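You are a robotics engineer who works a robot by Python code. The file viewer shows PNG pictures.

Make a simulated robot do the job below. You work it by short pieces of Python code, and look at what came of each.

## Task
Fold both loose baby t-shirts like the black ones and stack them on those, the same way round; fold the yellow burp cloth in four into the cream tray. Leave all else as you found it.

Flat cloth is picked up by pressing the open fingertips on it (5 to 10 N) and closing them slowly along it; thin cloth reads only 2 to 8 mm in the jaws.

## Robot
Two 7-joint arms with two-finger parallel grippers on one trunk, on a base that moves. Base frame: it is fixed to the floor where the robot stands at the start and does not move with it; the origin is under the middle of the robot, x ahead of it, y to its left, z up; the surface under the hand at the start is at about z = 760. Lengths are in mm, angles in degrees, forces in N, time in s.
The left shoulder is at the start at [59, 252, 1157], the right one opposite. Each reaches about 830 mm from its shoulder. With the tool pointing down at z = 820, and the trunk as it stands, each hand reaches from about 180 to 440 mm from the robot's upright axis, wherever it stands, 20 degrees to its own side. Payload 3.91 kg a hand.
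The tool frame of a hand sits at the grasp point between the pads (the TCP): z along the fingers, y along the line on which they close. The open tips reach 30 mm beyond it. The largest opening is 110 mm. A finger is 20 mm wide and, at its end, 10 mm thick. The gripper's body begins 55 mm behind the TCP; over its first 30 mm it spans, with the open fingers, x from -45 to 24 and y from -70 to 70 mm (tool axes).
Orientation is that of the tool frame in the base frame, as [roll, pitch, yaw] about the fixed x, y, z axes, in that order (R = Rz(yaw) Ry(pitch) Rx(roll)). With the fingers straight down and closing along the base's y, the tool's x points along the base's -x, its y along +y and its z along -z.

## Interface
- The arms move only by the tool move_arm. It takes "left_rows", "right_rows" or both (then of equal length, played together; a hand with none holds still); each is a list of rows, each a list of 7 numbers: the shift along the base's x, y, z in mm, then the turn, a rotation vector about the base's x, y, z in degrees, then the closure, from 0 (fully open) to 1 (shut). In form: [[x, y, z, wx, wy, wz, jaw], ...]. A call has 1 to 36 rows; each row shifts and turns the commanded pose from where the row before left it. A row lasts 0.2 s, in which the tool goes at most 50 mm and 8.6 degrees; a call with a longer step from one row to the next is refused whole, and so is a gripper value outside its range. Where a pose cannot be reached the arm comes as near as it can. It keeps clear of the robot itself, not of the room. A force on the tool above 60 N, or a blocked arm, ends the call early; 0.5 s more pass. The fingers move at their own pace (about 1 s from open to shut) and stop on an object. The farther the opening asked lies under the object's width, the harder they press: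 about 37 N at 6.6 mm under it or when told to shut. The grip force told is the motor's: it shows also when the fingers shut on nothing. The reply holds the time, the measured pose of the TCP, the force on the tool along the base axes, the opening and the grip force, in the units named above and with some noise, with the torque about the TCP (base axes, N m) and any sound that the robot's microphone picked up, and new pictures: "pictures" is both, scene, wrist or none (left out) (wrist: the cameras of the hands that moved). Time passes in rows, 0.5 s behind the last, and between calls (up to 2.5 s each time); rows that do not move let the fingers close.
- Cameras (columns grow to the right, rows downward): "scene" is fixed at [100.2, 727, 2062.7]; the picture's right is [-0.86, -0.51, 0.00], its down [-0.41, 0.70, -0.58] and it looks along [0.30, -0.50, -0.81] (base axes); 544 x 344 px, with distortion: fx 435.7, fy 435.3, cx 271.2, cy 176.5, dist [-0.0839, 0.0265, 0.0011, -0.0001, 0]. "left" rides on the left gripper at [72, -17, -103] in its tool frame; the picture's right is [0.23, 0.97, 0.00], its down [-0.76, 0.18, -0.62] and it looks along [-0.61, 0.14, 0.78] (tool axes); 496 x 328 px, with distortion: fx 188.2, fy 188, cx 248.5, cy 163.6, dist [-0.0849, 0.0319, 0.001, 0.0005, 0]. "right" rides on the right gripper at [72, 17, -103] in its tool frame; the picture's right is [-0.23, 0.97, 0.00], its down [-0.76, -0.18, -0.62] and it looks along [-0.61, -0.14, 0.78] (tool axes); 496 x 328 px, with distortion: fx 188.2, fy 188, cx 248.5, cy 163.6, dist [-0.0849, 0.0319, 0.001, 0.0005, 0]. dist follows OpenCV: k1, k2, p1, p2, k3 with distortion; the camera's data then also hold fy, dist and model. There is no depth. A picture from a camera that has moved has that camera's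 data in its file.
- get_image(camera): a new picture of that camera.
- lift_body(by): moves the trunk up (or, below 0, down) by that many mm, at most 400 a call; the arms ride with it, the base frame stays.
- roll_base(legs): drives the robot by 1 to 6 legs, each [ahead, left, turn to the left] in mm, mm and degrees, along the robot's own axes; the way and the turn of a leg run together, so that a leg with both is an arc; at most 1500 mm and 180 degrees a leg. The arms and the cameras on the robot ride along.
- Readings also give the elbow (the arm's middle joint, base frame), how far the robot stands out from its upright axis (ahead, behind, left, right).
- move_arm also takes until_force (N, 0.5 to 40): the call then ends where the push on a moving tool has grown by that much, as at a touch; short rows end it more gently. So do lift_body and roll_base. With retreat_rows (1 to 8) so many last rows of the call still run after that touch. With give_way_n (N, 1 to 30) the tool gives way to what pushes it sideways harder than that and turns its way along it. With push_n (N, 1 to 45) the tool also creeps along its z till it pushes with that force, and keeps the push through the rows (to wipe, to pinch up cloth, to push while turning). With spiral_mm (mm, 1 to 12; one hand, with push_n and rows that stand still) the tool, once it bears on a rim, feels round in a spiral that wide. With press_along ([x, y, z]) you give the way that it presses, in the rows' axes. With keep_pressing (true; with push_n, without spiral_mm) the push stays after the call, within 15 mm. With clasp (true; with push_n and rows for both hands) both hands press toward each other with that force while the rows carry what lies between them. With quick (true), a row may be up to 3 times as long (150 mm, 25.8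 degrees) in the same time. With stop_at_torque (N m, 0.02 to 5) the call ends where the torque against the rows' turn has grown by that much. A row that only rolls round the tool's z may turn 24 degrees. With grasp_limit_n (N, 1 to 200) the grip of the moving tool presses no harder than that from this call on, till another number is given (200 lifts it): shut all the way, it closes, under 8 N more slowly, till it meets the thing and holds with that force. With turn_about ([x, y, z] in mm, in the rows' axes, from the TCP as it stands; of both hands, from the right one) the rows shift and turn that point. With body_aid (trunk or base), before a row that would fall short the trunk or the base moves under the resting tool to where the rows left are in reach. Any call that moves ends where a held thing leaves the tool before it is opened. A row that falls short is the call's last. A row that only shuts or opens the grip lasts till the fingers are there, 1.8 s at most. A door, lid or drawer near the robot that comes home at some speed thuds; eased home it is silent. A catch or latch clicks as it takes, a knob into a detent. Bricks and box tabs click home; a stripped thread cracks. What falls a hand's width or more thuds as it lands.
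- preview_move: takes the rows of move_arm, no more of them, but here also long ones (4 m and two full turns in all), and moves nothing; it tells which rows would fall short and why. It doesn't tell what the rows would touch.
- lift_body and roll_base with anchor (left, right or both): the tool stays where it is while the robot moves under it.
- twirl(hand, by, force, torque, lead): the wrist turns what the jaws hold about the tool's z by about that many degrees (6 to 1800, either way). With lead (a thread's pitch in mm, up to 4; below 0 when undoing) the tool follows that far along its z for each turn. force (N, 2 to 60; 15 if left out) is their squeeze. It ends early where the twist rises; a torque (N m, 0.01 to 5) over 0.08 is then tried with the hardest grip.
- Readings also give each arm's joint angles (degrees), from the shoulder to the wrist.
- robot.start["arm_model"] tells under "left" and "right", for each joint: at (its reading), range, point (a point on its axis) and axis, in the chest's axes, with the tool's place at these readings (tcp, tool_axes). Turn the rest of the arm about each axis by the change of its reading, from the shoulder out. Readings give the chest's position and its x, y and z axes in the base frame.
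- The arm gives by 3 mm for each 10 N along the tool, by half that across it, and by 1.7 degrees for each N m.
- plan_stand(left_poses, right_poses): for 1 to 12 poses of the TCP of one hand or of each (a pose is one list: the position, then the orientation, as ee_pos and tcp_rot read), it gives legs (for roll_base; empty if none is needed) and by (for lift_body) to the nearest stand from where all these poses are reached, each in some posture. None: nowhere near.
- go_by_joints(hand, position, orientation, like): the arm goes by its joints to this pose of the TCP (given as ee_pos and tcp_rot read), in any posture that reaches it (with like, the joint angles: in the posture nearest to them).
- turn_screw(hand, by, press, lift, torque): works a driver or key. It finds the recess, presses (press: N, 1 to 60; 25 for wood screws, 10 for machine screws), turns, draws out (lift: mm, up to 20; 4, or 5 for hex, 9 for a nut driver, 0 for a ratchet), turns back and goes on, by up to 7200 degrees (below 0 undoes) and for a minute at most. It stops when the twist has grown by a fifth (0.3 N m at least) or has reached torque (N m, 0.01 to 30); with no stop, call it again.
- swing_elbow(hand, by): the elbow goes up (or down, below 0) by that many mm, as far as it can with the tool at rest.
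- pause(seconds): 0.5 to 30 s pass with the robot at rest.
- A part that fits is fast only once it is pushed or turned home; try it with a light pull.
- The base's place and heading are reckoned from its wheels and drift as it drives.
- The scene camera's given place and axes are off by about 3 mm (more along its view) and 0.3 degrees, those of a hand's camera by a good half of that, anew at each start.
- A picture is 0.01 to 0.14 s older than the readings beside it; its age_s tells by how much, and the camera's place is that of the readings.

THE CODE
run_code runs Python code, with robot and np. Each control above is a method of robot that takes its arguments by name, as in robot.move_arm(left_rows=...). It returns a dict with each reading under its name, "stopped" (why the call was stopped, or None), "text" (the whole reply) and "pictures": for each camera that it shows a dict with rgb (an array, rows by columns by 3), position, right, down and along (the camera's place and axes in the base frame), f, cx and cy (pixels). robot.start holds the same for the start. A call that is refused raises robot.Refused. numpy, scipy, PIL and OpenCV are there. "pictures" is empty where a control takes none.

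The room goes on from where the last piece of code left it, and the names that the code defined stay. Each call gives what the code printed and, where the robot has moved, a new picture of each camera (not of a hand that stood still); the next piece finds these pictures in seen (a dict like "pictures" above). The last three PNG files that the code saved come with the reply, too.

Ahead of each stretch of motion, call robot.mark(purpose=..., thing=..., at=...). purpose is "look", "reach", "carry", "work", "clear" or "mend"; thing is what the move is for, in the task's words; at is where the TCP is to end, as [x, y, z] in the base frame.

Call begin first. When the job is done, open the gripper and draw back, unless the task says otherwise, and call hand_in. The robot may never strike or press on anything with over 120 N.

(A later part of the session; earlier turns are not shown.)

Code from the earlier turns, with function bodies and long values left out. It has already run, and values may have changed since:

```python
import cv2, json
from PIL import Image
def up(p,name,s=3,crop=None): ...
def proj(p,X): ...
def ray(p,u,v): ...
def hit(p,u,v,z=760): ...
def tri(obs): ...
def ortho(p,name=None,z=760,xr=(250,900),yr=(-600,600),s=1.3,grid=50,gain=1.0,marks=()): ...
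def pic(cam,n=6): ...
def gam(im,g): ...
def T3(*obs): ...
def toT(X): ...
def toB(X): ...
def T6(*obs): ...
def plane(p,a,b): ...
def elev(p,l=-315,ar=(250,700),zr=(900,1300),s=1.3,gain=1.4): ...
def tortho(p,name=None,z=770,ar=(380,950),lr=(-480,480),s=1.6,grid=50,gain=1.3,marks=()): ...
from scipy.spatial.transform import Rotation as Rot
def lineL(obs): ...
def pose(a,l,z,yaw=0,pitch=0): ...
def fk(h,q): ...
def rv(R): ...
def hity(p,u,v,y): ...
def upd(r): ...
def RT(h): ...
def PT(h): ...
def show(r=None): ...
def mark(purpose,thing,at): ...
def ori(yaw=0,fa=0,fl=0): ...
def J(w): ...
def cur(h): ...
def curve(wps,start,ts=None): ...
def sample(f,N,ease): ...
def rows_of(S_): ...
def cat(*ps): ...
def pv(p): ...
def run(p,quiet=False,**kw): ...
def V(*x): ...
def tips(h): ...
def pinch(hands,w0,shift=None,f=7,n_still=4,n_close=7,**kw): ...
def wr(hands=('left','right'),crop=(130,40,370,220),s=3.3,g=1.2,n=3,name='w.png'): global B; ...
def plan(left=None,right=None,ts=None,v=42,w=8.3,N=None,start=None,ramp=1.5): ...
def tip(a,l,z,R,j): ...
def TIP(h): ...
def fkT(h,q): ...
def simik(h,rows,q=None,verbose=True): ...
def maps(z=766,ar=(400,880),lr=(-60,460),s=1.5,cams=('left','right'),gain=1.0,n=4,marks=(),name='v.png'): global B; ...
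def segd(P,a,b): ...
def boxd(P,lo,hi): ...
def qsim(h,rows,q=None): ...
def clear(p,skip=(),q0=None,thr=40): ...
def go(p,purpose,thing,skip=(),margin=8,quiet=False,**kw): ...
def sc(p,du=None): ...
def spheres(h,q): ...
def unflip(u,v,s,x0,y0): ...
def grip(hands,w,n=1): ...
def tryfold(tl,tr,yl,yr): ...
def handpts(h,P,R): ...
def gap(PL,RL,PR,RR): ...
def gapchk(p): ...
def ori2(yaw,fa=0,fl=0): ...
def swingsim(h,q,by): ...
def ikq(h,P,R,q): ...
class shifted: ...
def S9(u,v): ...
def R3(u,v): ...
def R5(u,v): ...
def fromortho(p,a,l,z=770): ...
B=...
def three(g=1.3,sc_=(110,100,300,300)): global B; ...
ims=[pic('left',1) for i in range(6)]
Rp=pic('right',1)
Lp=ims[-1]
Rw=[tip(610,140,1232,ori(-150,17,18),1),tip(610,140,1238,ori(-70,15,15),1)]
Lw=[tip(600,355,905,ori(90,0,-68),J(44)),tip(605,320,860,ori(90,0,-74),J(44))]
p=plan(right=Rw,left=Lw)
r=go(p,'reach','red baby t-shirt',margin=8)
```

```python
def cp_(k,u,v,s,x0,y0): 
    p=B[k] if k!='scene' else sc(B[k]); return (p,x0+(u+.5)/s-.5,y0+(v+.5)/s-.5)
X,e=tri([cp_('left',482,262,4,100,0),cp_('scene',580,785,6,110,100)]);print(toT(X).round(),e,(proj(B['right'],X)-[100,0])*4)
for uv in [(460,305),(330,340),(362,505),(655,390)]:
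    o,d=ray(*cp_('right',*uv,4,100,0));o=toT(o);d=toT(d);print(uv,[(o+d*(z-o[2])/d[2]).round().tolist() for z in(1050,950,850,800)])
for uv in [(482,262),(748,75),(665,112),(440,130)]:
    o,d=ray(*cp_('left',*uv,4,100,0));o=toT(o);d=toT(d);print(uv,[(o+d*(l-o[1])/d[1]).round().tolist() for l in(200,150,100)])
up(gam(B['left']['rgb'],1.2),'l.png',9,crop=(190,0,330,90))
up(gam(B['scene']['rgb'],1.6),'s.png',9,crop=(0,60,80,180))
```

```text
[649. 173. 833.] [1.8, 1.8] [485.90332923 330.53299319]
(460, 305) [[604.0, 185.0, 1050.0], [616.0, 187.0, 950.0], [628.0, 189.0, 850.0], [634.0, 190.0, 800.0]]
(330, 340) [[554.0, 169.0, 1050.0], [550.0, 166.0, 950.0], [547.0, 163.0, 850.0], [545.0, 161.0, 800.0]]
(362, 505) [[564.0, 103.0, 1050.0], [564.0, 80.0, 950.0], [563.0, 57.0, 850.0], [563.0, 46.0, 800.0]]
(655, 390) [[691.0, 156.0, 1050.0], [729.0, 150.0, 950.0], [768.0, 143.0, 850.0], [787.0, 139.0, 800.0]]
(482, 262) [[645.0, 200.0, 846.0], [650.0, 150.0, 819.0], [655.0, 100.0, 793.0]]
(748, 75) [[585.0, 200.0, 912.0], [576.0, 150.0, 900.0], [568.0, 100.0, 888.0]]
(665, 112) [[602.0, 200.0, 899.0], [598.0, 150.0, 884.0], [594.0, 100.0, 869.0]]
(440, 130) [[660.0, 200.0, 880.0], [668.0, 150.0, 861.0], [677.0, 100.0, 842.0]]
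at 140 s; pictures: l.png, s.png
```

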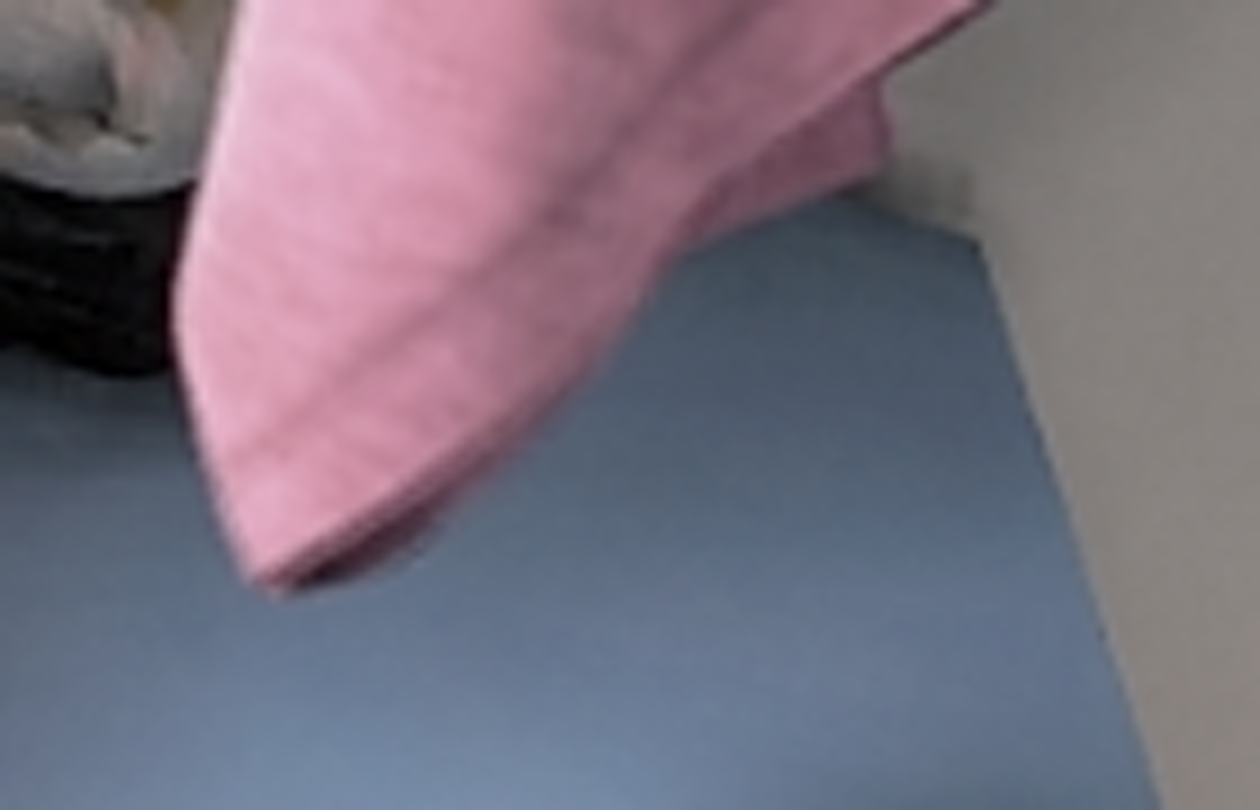

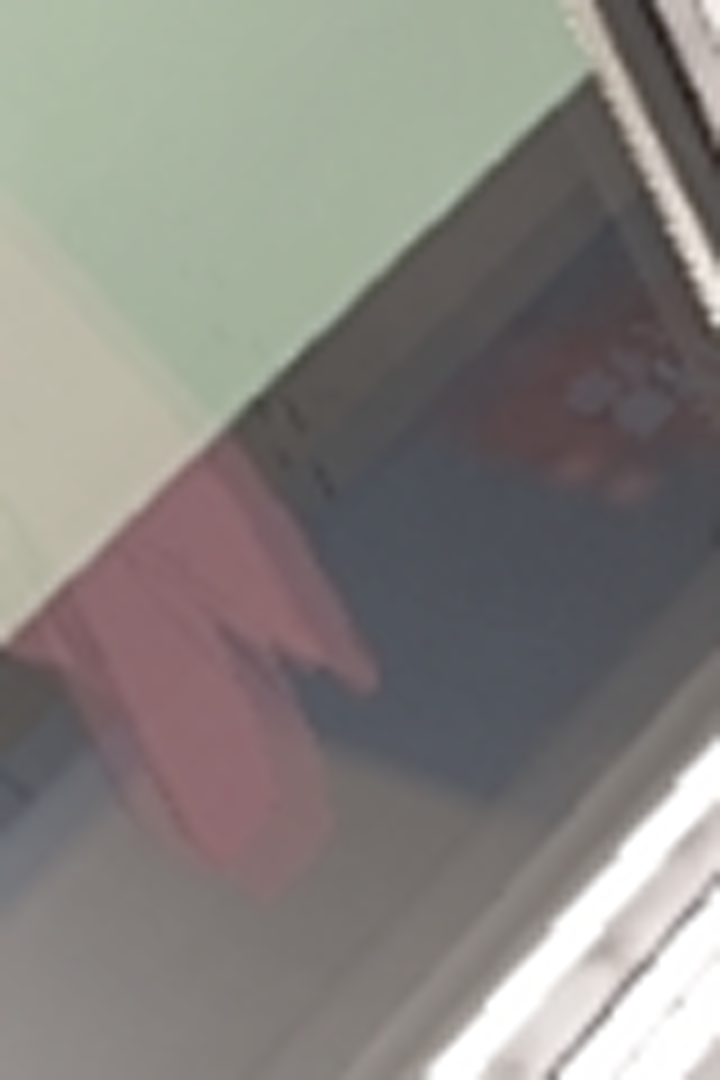

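```python
Rw=[tip(612,140,1236,ori(-15,12,12),1),tip(612,140,1236,ori(40,11,11),1)]
Lw=[tip(607,325,868,ori(90,0,-77),J(44)),tip(610,330,876,ori(90,0,-80),J(44))]
p=plan(right=Rw,left=Lw,ramp=3)
r=go(p,'reach','red baby t-shirt',margin=8)
if r:
    upd(robot.pause(seconds=3)); three()
```

```text
16 rows: every row is in reach
  left {} elbow [365. 731. 949.] q [ 63.  37. -57.  90. -49.  49. -85.]
  right {} elbow [ 458. -116. 1257.] q [ 132.   34.  -61.   92.  -77.  112. -154.]
left P [610.1 359.9 881.5] z [-0.   -0.99 -0.17] y [-1.  0.  0.] F [ 0.   0.2 -0.2] w 43.3 g 0.0 elb [365. 730. 949.] q [ 63.  37. -56.  90. -49.  49. -85.]
right P [ 606.6  134.4 1264.9] z [ 0.19  0.19 -0.96] y [-0.65  0.76  0.03] F [-0.2 -0.6 -0.3] w 3.0 g 36.8 elb [ 440. -127. 1282.] q [ 138.   36.  -71.   92.  -72.  106. -156.]
t 143.5 base [82.8, 306.2, 8.1] chest [ 162.  296. 1166.]
  > left joints allow a turn about the tool's z of: [100.0, -320.0]
  > right joints allow a turn about the tool's z of: [340.0, -10.0]
  > stops so far: 1
at 147 s; pictures: scene, right, left, l.png, r.png, s.png
```

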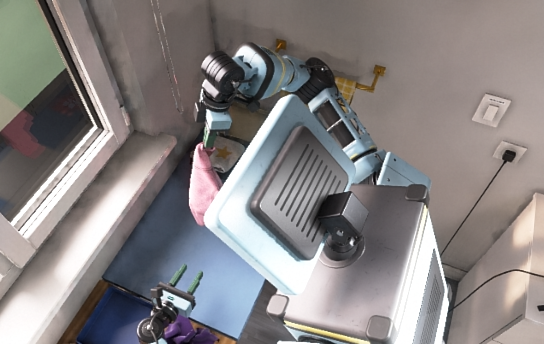

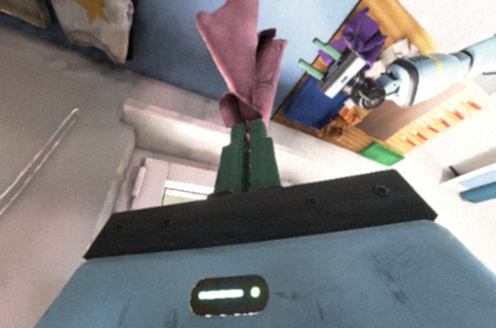

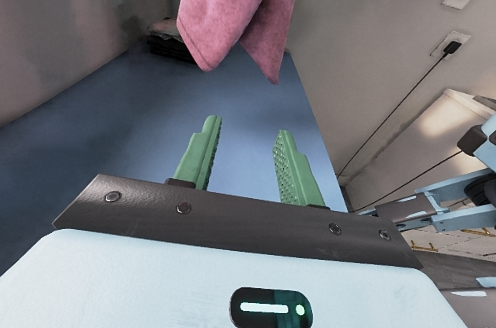

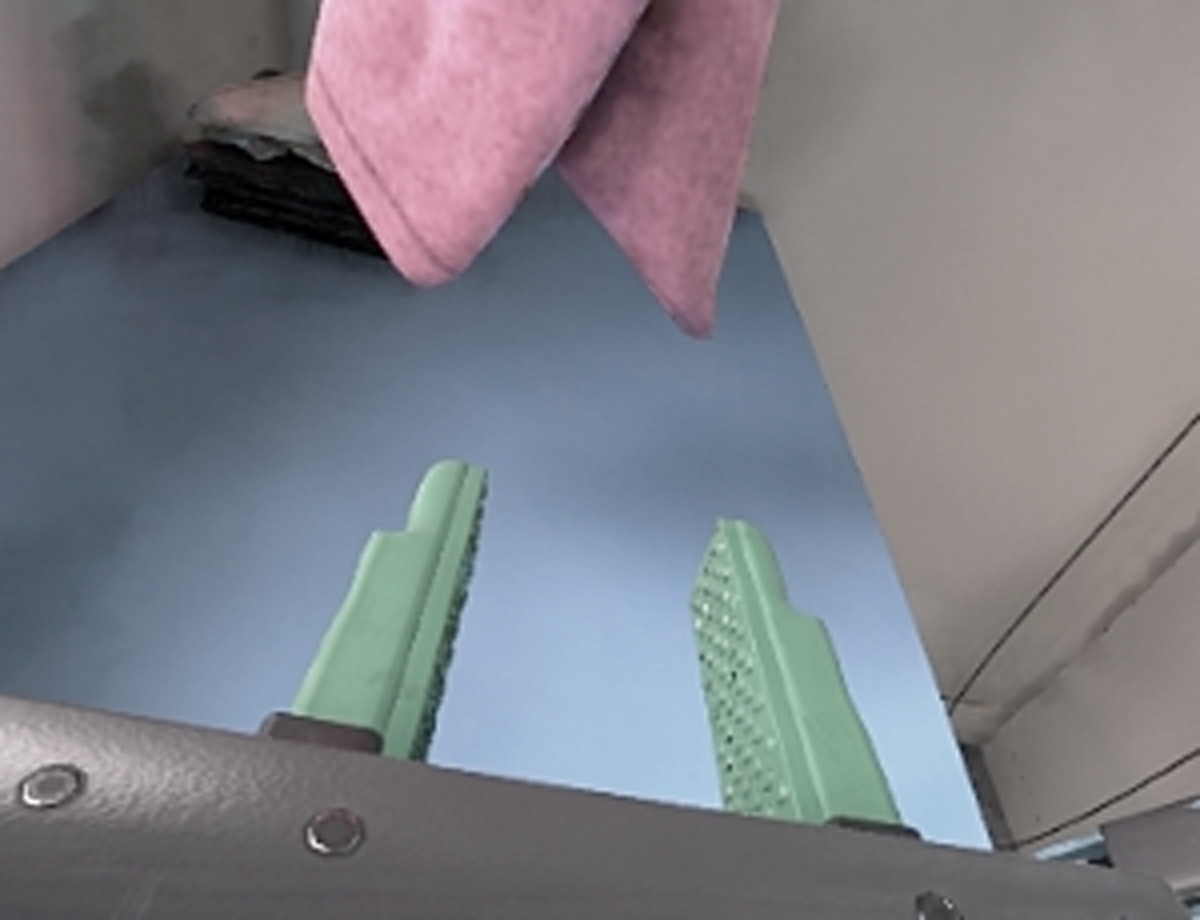

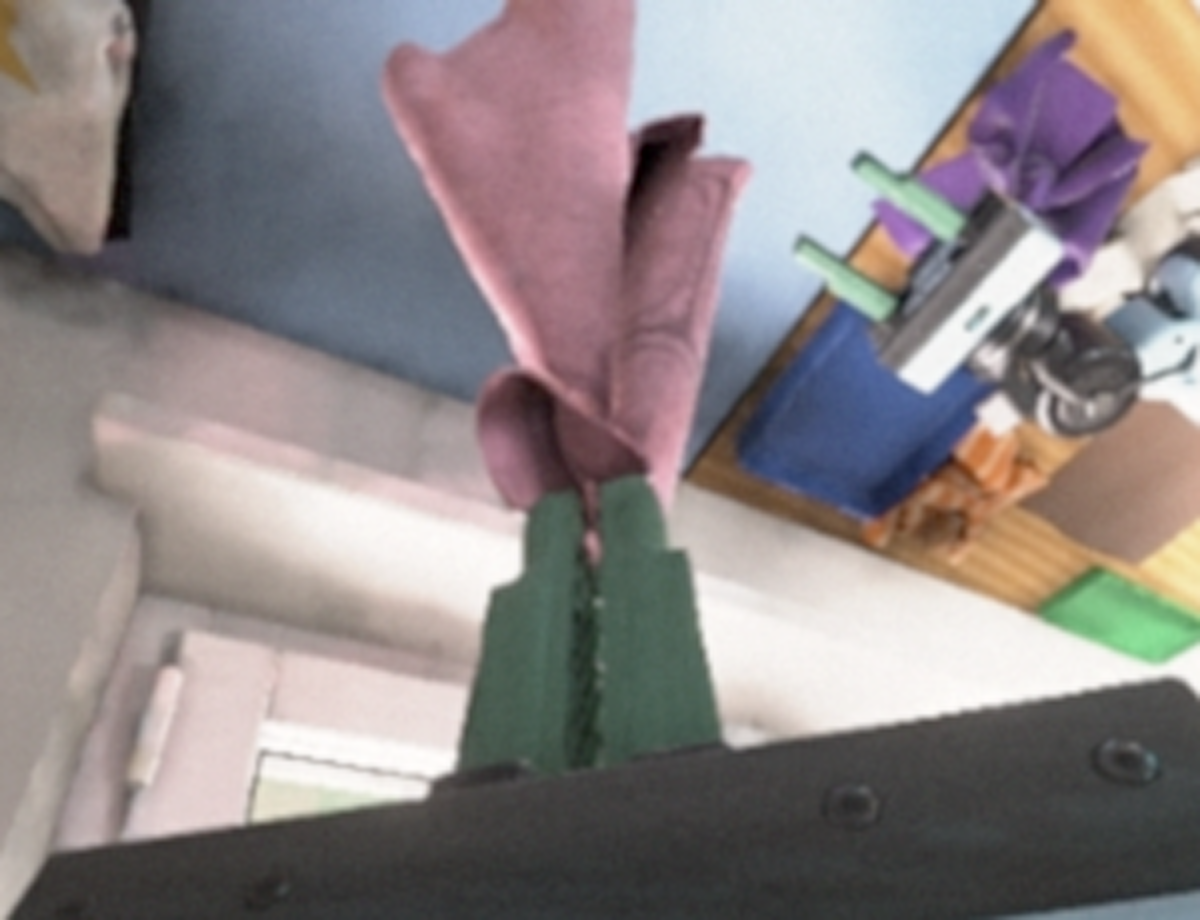

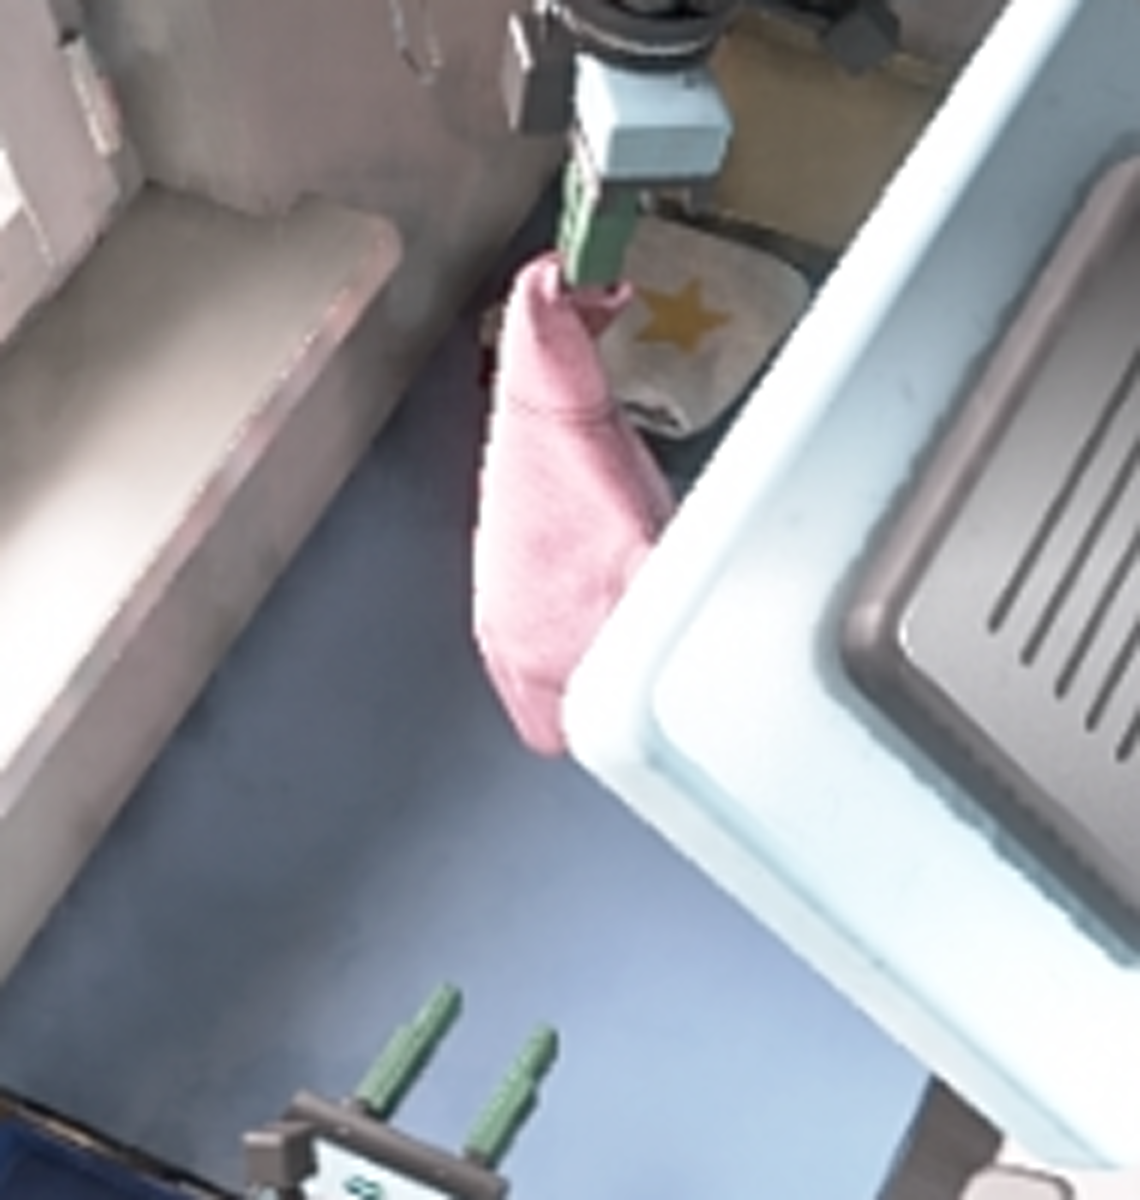

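```python
for nm,a,b in [('tip',(432,285),(548,753)),('cuff low',(308,90),(476,635))]:
    X,e=tri([cp_('left',*a,4,100,0),cp_('scene',*b,6,110,100)]);print(nm,toT(X).round(),e,((proj(B['right'],X)-[100,0])*4).round())
for uv in [(432,285),(308,90),(560,160),(650,0),(700,335)]:
    o,d=ray(*cp_('left',*uv,4,100,0));o=toT(o);d=toT(d);print(uv,[(o+d*(l-o[1])/d[1]).round().tolist() for l in(200,170,140,110)])
for uv in [(700,120),(745,170),(640,130)]:
    o,d=ray(*cp_('right',*uv,4,100,0));o=toT(o);d=toT(d);print(uv,[(o+d*(z-o[2])/d[2]).round().tolist() for z in(1080,1000,900,840)])
```

```text
tip [671. 168. 846.] [0.0, 0.0] [534. 161.]
cuff low [722. 141. 892.] [0.6, 0.6] [458. 254.]
(432, 285) [[666.0, 200.0, 860.0], [670.0, 170.0, 847.0], [675.0, 140.0, 834.0], [680.0, 110.0, 820.0]]
(308, 90) [[705.0, 200.0, 907.0], [714.0, 170.0, 900.0], [723.0, 140.0, 892.0], [732.0, 110.0, 884.0]]
(560, 160) [[632.0, 200.0, 906.0], [633.0, 170.0, 898.0], [633.0, 140.0, 890.0], [634.0, 110.0, 883.0]]
(650, 0) [[617.0, 200.0, 948.0], [616.0, 170.0, 945.0], [614.0, 140.0, 942.0], [613.0, 110.0, 940.0]]
(700, 335) [[576.0, 200.0, 865.0], [569.0, 170.0, 853.0], [563.0, 140.0, 840.0], [557.0, 110.0, 827.0]]
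(700, 120) [[568.0, 169.0, 1080.0], [581.0, 195.0, 1000.0], [599.0, 228.0, 900.0], [609.0, 247.0, 840.0]]
(745, 170) [[573.0, 191.0, 1080.0], [589.0, 223.0, 1000.0], [608.0, 264.0, 900.0], [619.0, 288.0, 840.0]]
(640, 130) [[579.0, 154.0, 1080.0], [596.0, 175.0, 1000.0], [617.0, 202.0, 900.0], [629.0, 218.0, 840.0]]
at 147 s; pictures: none, as the robot has not moved
```

```python
def Rz(d): return Rot.from_euler('z',d,degrees=True).as_matrix()
Rg=Rz(40)@ori(90,0,-82); d=Rg[:,2]; g=V(679,158,858)
p=plan(left=[tip(*(g-85*d+V(0,10,4)),Rz(28)@ori(90,0,-81),J(52)),tip(*(g-28*d),Rg,J(52))],v=32)
r=go(p,'reach','red baby t-shirt',margin=5)
if r: three(sc_=(150,150,270,280))
```

```text
7 rows: every row is in reach
  left {} elbow [ 468.  627. 1011.] q [  89.   18. -106.   95.  -42.  -36.  -67.]
left P [641.8 202.3 866.1] z [ 0.64 -0.76 -0.14] y [-0.76 -0.65 -0.  ] F [-0.5  0.4 -0.4] w 52.5 g 0.1 elb [ 465.  627. 1007.] q [  88.   18. -105.   95.  -42.  -35.  -68.]
right P [ 606.5  134.9 1264.9] z [ 0.19  0.19 -0.96] y [-0.65  0.76  0.03] F [-0.1 -0.6 -0.3] w 3.0 g 36.7 elb [ 440. -126. 1282.] q [ 138.   36.  -71.   92.  -72.  106. -156.]
t 148.8 base [82.8, 306.2, 8.1] chest [ 162.  296. 1166.]
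  > left joints allow a turn about the tool's z of: [140.0, -280.0]
  > stops so far: 1
at 149 s; pictures: scene, left, l.png, r.png, s.png
```

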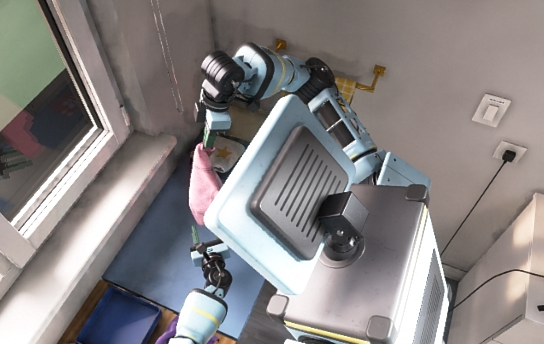

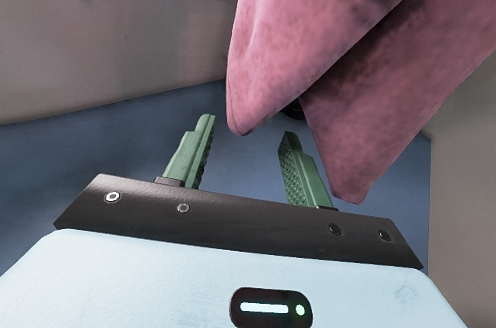

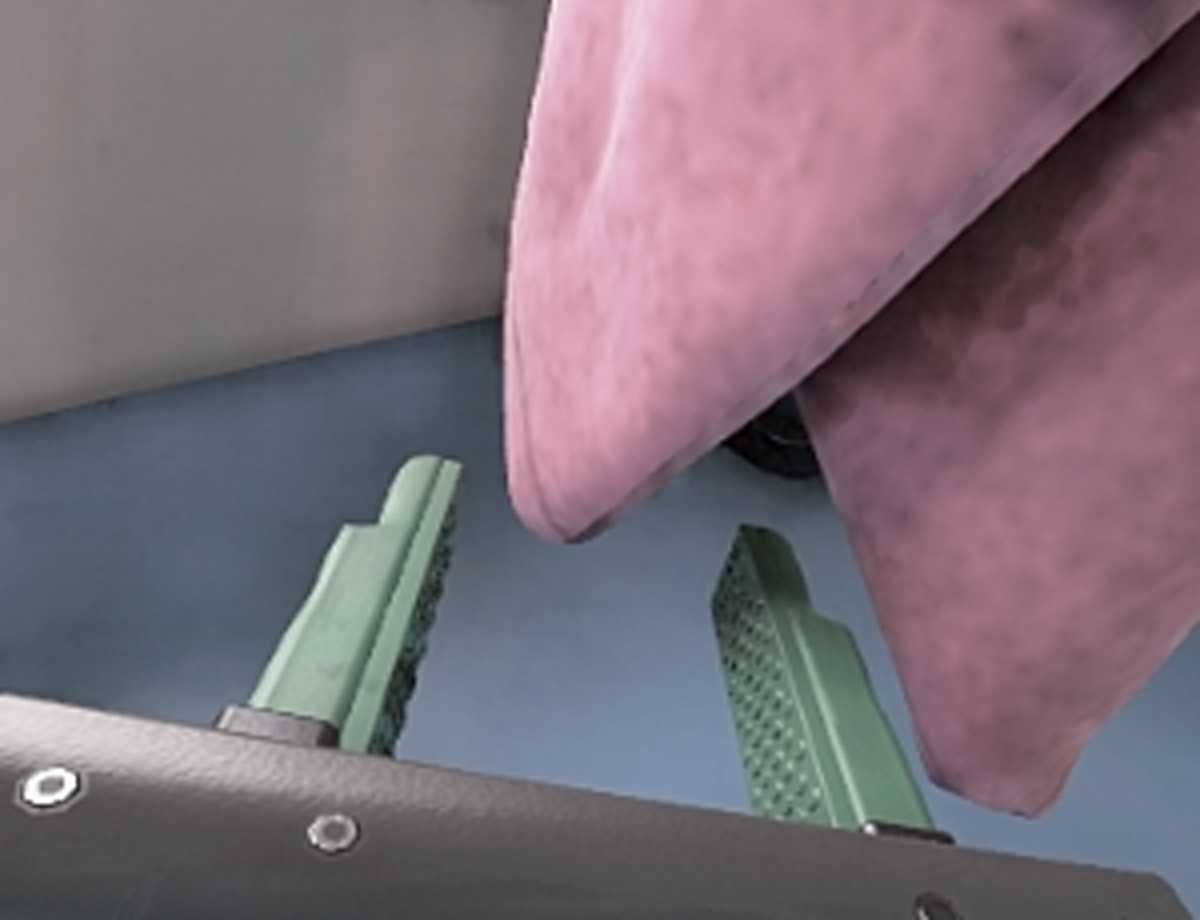

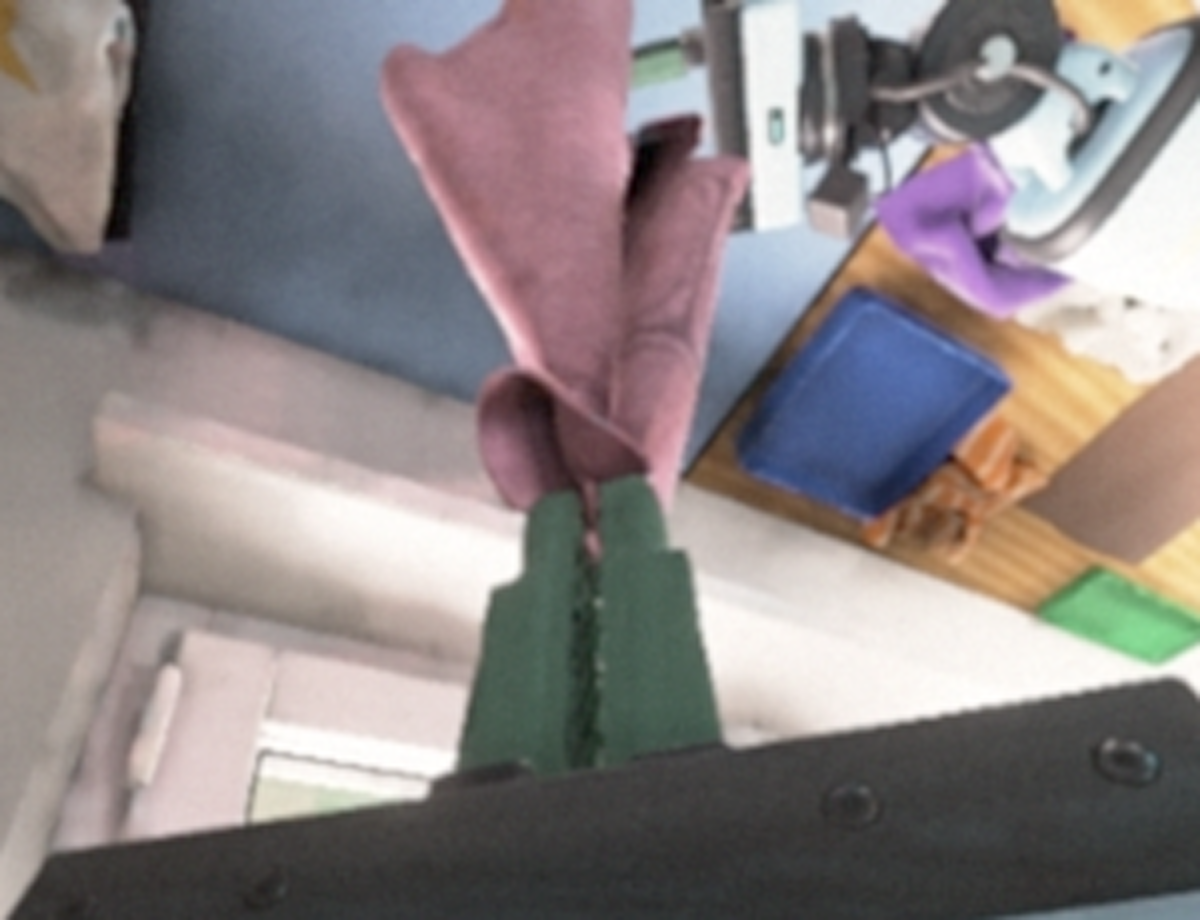

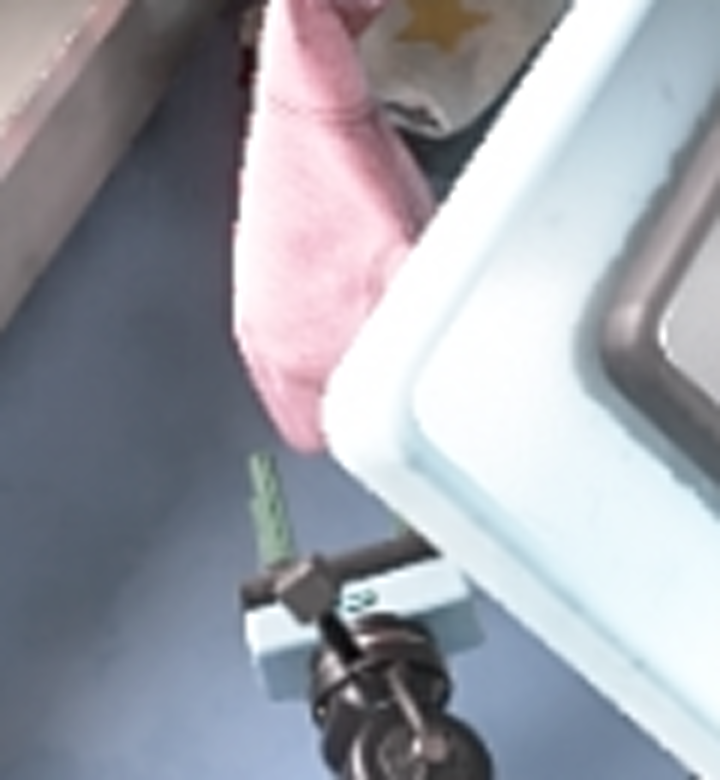

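```python
o,dd=ray(*cp_('left',565,543,4,100,0));o=toT(o);dd=toT(dd)
X=V(671,168,846); Xn=o+dd*((X-o)@dd); print(Xn.round(),np.linalg.norm(Xn-X).round(1))
g=Xn+14*d+V(0,0,13); print(g.round())
p=cat(plan(left=[tip(*g,Rg,J(52))],v=16),{'left_rows':[[0,0,0,0,0,0,J(26)],[0,0,0,0,0,0,1.]]})
r=go(p,'reach','red baby t-shirt',margin=5)
if r: wr(hands=('left',),s=4,crop=(110,0,410,220),g=1.3)
```

```text
[674. 170. 846.] 3.3
[682. 159. 857.]
4 rows: every row is in reach
  left {} elbow [ 469.  603. 1003.] q [  88.   14. -103.   87.  -44.  -32.  -65.]
left P [663.3 182.1 861.2] z [ 0.64 -0.76 -0.14] y [-0.76 -0.64 -0.  ] F [ 0.   0.1 -0.5] w 2.6 g 36.6 elb [ 468.  603. 1002.] q [  88.   14. -103.   87.  -44.  -32.  -66.]
right P [ 606.5  134.6 1264.8] z [ 0.19  0.19 -0.96] y [-0.65  0.76  0.03] F [-0.1 -0.7 -0.4] w 3.0 g 37.0 elb [ 440. -127. 1282.] q [ 138.   36.  -71.   92.  -72.  106. -156.]
t 150.5 base [82.8, 306.2, 8.1] chest [ 162.  296. 1166.]
  > left joints allow a turn about the tool's z of: [140.0, -280.0]
  > stops so far: 1
at 151 s; pictures: scene, left, w.png
```

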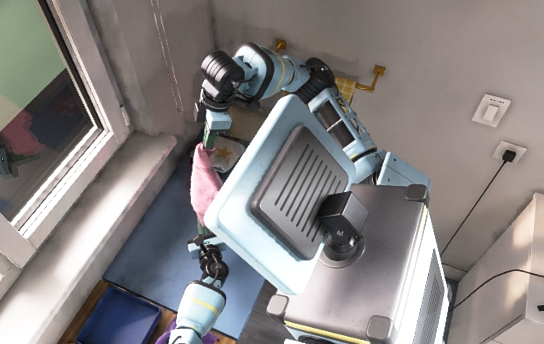

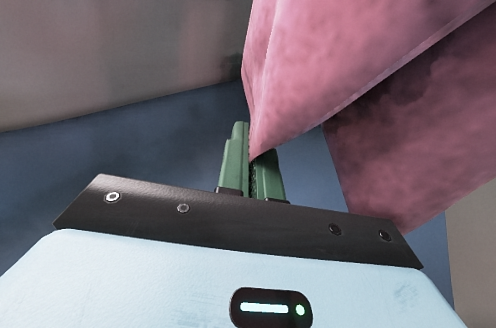

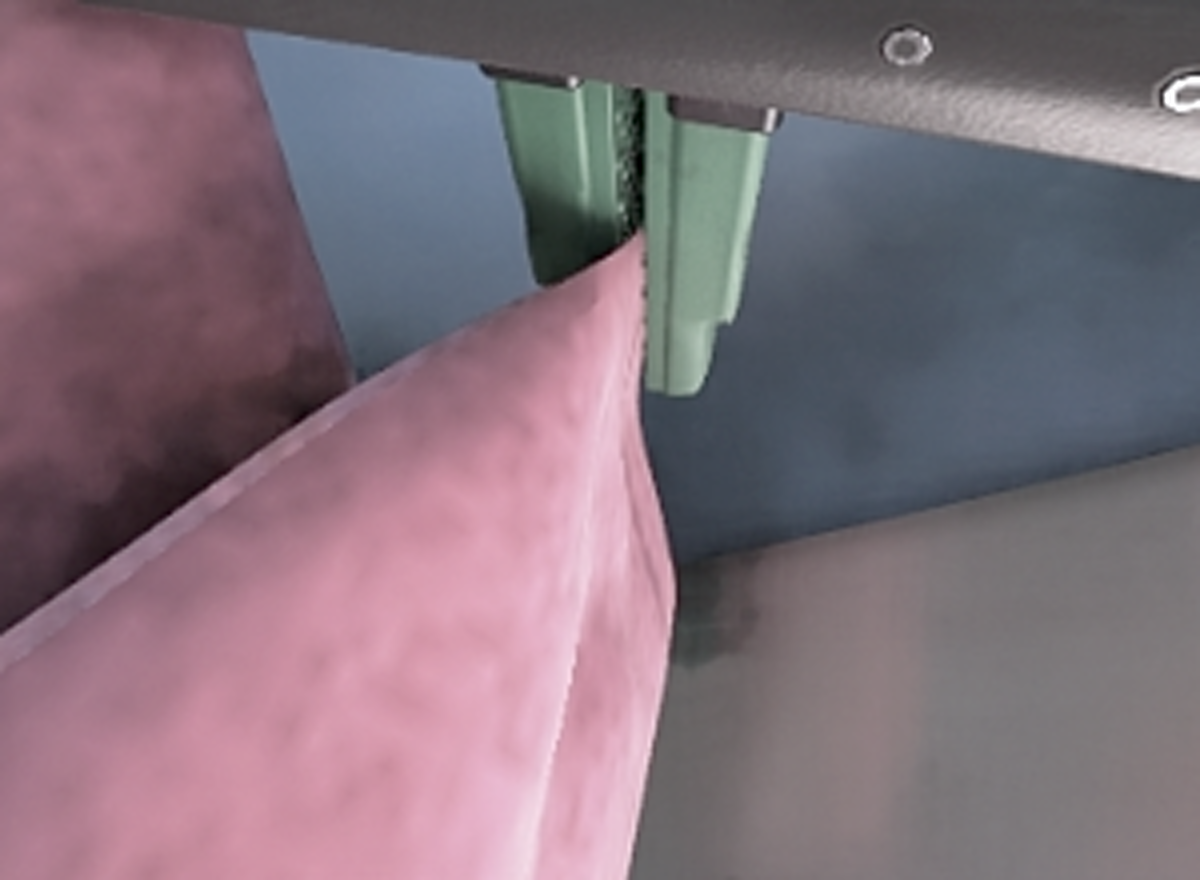

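```python
Lw=[tip(680,290,940,Rz(22)@ori(90,0,-66),1),tip(680,375,1070,ori(95,14,-42),1),tip(700,390,1160,ori(85,25,-22),1)]
Rw=[tip(635,105,1222,ori(34,15,11),1),tip(672,45,1190,ori(26,20,12),1),tip(700,10,1160,ori(18,25,14),1)]
p=plan(left=Lw,right=Rw,v=34,ramp=2.5)
r=go(p,'work','red baby t-shirt',margin=8)
if r:
    upd(robot.pause(seconds=2)); three(sc_=(80,90,280,320))
    Image.fromarray(np.hstack([cv2.resize(gam(B[k]['rgb'],1.3),None,fx=1.7,fy=1.7,interpolation=cv2.INTER_CUBIC) for k in('left','right')])).save('l.png')
```

```text
16 rows: every row is in reach
  left {} elbow [ 371.  655. 1408.] q [ 171.   22. -139.   95.  -39.   40.  -53.]
  right {} elbow [ 391. -211. 1213.] q [ 127.   55.  -73.   95.  -86.   88. -155.]
left P [ 687.7  399.9 1185.1] z [ 0.41 -0.36 -0.83] y [-0.9  -0.   -0.44] F [ 0.2 -0.  -0.8] w 2.6 g 36.7 elb [ 408.  703. 1343.] q [ 156.   32. -115.   95.  -65.   54.  -38.]
right P [ 687.1    2.3 1186.2] z [ 0.42  0.23 -0.88] y [-0.33  0.94  0.09] F [-0.2  0.3 -0.3] w 3.0 g 37.2 elb [ 389. -210. 1215.] q [ 128.   55.  -74.   95.  -86.   88. -155.]
t 154.5 base [82.8, 306.2, 8.1] chest [ 162.  296. 1166.]
  > left joints allow a turn about the tool's z of: [140.0, -220.0]
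  > right joints allow a turn about the tool's z of: [320.0, -10.0]
  > stops so far: 1
at 157 s; pictures: scene, right, left, r.png, s.png, l.png
```

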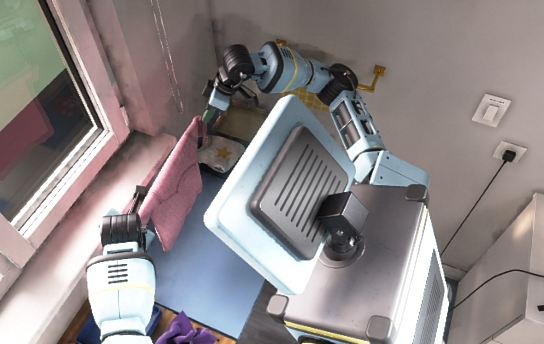

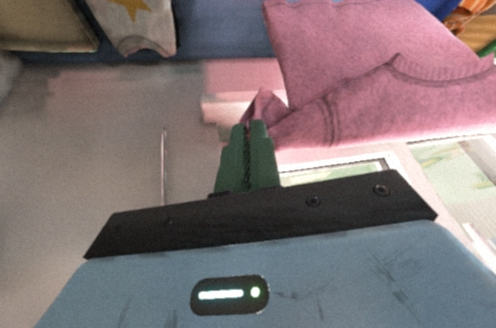

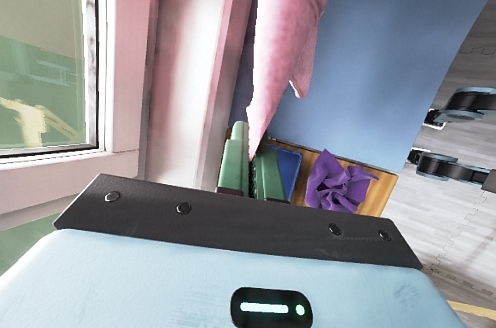

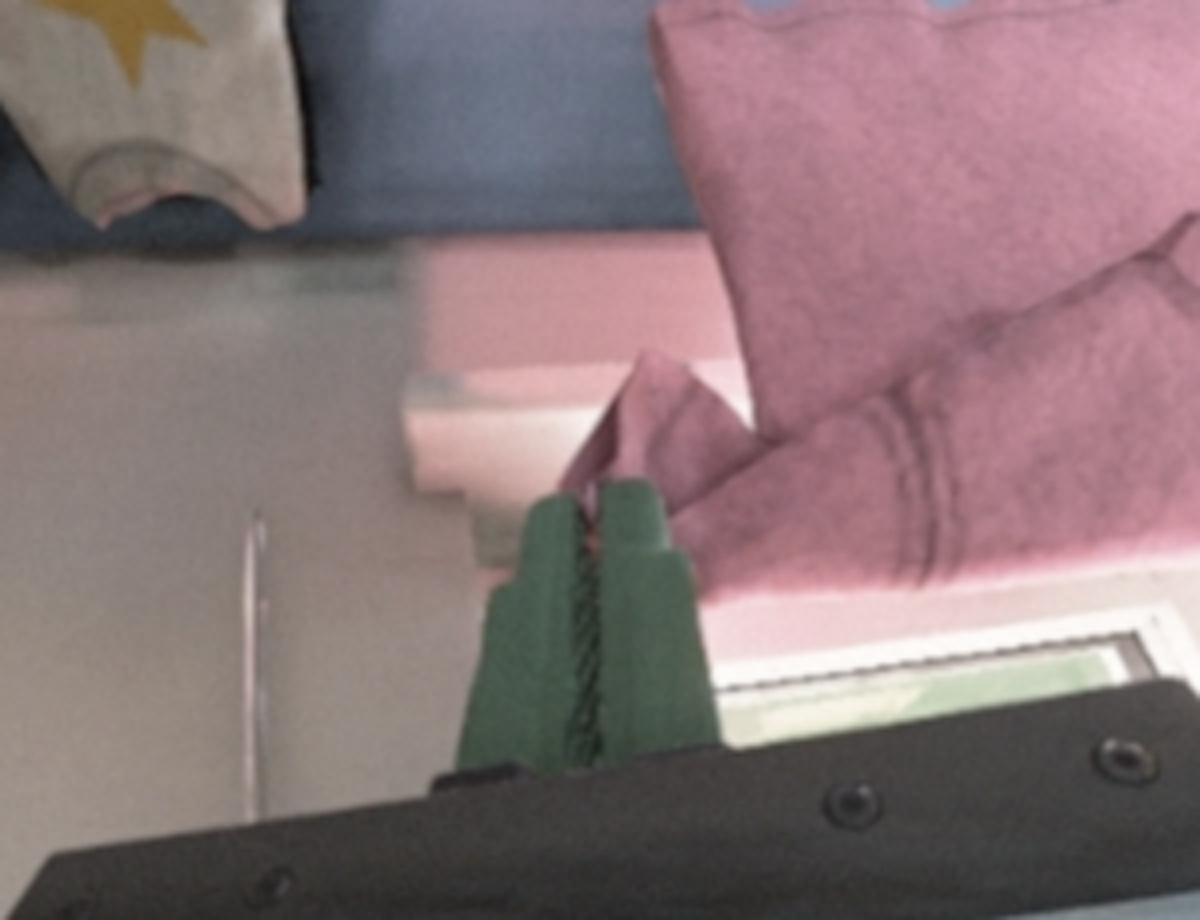

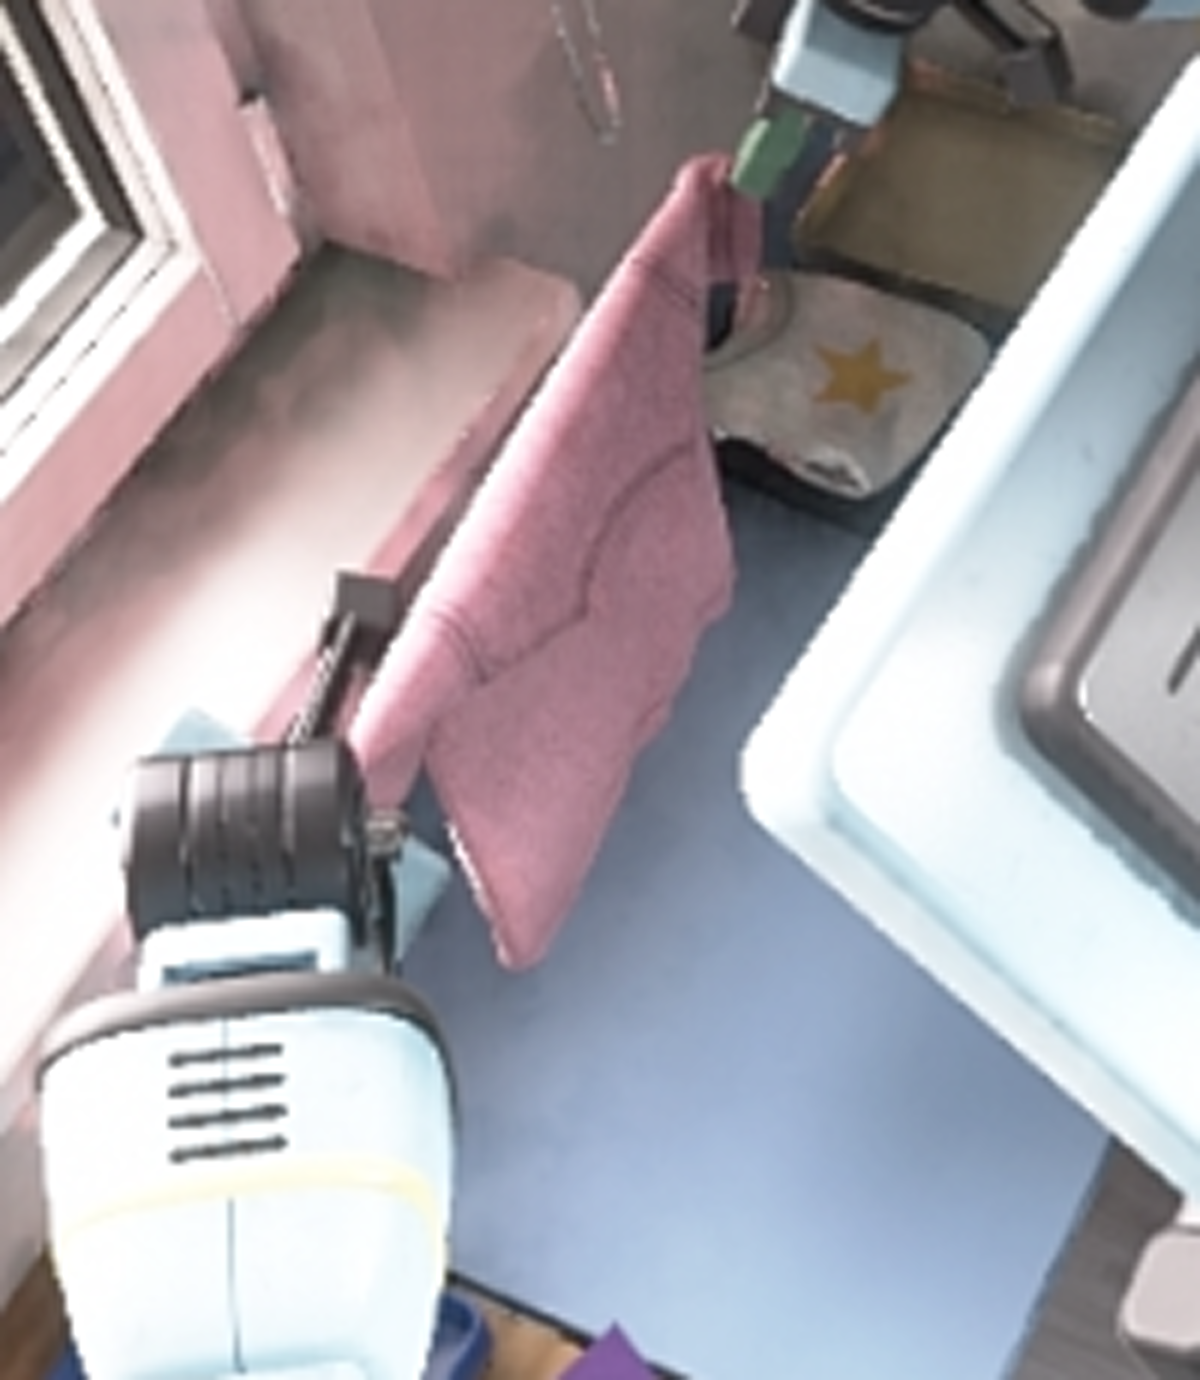

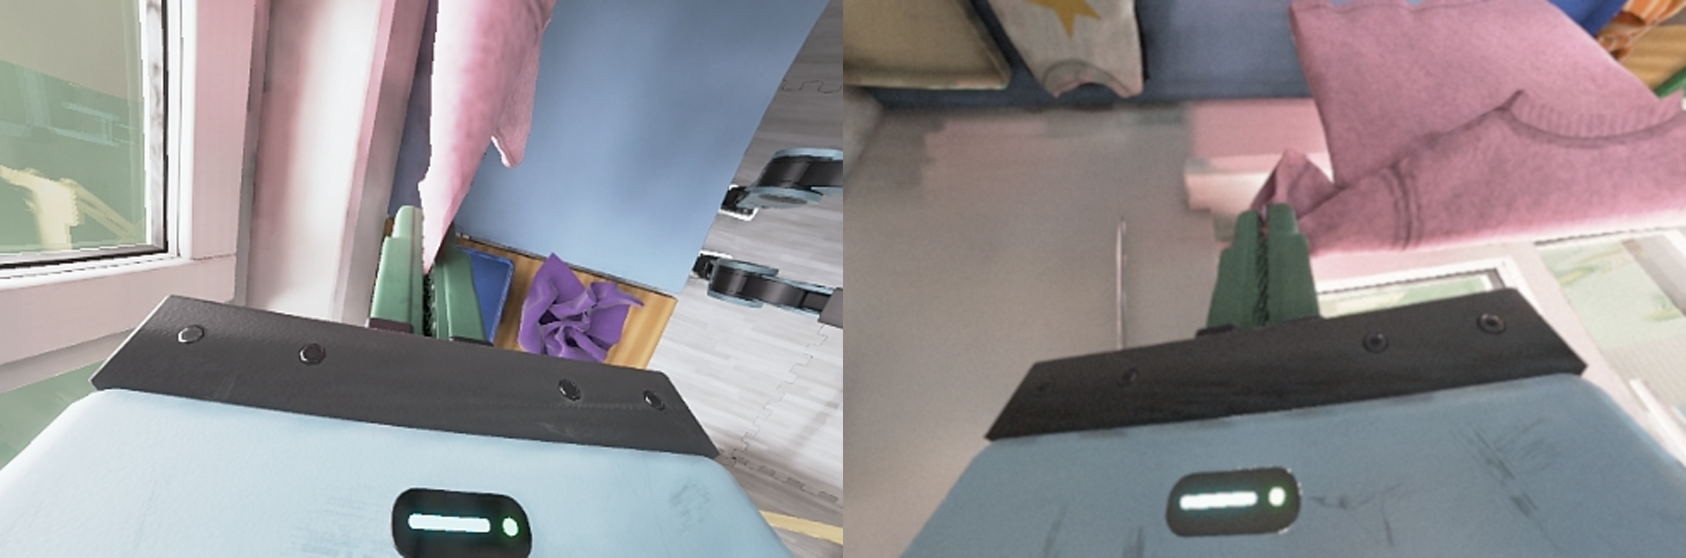

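```python
path=[(742,1075,28),(715,1010,30),(620,935,28),(510,885,20),(418,858,10),(412,812,8),(426,772,8)]
Lw=[tip(a,391,z,ori(85-i*2.5,f,-22+i*1.5),1) for i,(a,z,f) in enumerate(path)]
Rw=[tip(a,9,z,ori(18+i*2,f,12-min(i,4)*5),1) for i,(a,z,f) in enumerate(path)]
p=plan(left=Lw,right=Rw,v=36,ramp=2)
pv(p);clear(p)
```

```text
19 rows: left hand would fall short: row 15 (row 15: joint 4 at its end (1 is at the shoulder); short by 25.0 mm and 2.0 degrees; another posture of the arm reaches the last pose; with body_aid the robot looks for a place from which the rows are in reach)
right hand would fall short: row 14, 15 (row 14: joint 4 at its end (1 is at the shoulder); short by 34.0 mm and 3.0 degrees; another posture of the arm reaches the last pose; with body_aid the robot looks for a place from which the rows are in reach)
  left {} elbow [ 491.  662. 1177.] q [ 122.   23. -139.  136. -140.   48.   21.]
  right {'rail': (2, 'elbow', 15), 'cloth': (-10, 'elbow', 15)} elbow [ 330. -246. 1083.] q [  91.   66. -106.  141. -136.   82. -126.]
at 157 s; pictures: scene
```

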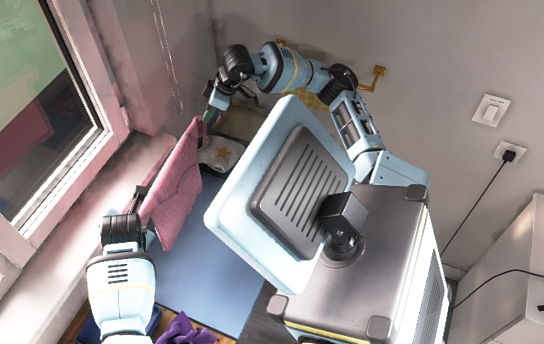

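```python
path=[(742,1075,28,12),(715,1010,24,4),(620,935,6,-6),(510,885,-14,-12),(418,858,-26,-14),(412,812,-24,-12),(426,772,-20,-10)]
Lw=[tip(a,391,z,ori(85-i*2.5,f,-22+i*2.5),1) for i,(a,z,f,fl) in enumerate(path)]
Rw=[tip(a,9,z,ori(18+i*2,f,fl),1) for i,(a,z,f,fl) in enumerate(path)]
p=plan(left=Lw,right=Rw,v=36,ramp=2)
pv(p);clear(p)
```

```text
18 rows: every row is in reach
  left {} elbow [ 496.  647. 1184.] q [ 123.   20. -135.  116.  -74.   43.  -34.]
  right {'cloth': (25, 'elbow', 16)} elbow [ 379. -215. 1083.] q [  96.   56. -103.  121. -100.   88. -142.]
at 157 s; pictures: scene
```

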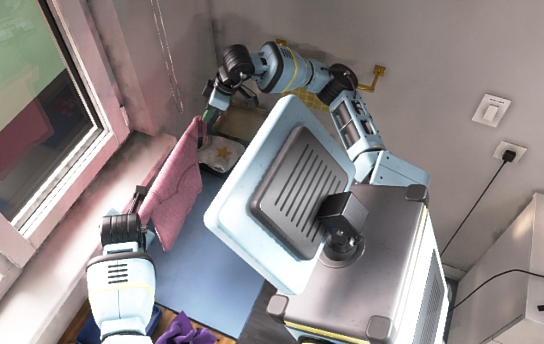

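```python
r=go(p,'work','red baby t-shirt',margin=8)
if r:
    maps(ar=(360,800),lr=(-60,460),s=1.5,z=764,gain=1.3,n=4,cams=('right','scene'))
    Image.fromarray(np.hstack([cv2.resize(gam(pic(k,3)['rgb'],1.2),None,fx=1.7,fy=1.7,interpolation=cv2.INTER_CUBIC) for k in('left','right')])).save('l.png')
```

```text
18 rows: every row is in reach
  left {} elbow [ 496.  647. 1184.] q [ 123.   20. -135.  116.  -74.   43.  -34.]
  right {'cloth': (25, 'elbow', 16)} elbow [ 379. -215. 1083.] q [  96.   56. -103.  121. -100.   88. -142.]
left P [435.9 395.1 799.9] z [-0.34 -0.11 -0.93] y [-0.89  0.36  0.28] F [-0.1  0.3 -0.4] w 2.6 g 37.3 elb [ 490.  666. 1160.] q [ 119.   24. -129.  116.  -79.   49.  -32.]
right P [435.6  14.5 799.7] z [-0.34 -0.17 -0.93] y [-0.5   0.87  0.03] F [-0.4 -0.3  0.7] w 3.0 g 36.5 elb [ 379. -216. 1084.] q [  96.   57. -103.  121. -100.   88. -142.]
t 160.9 base [82.8, 306.2, 8.1] chest [ 162.  296. 1166.]
  > left joints allow a turn about the tool's z of: [140.0, -210.0]
  > right joints allow a turn about the tool's z of: [310.0, -30.0]
  > stops so far: 1
at 161 s; pictures: scene, right, left, v.png, l.png
```

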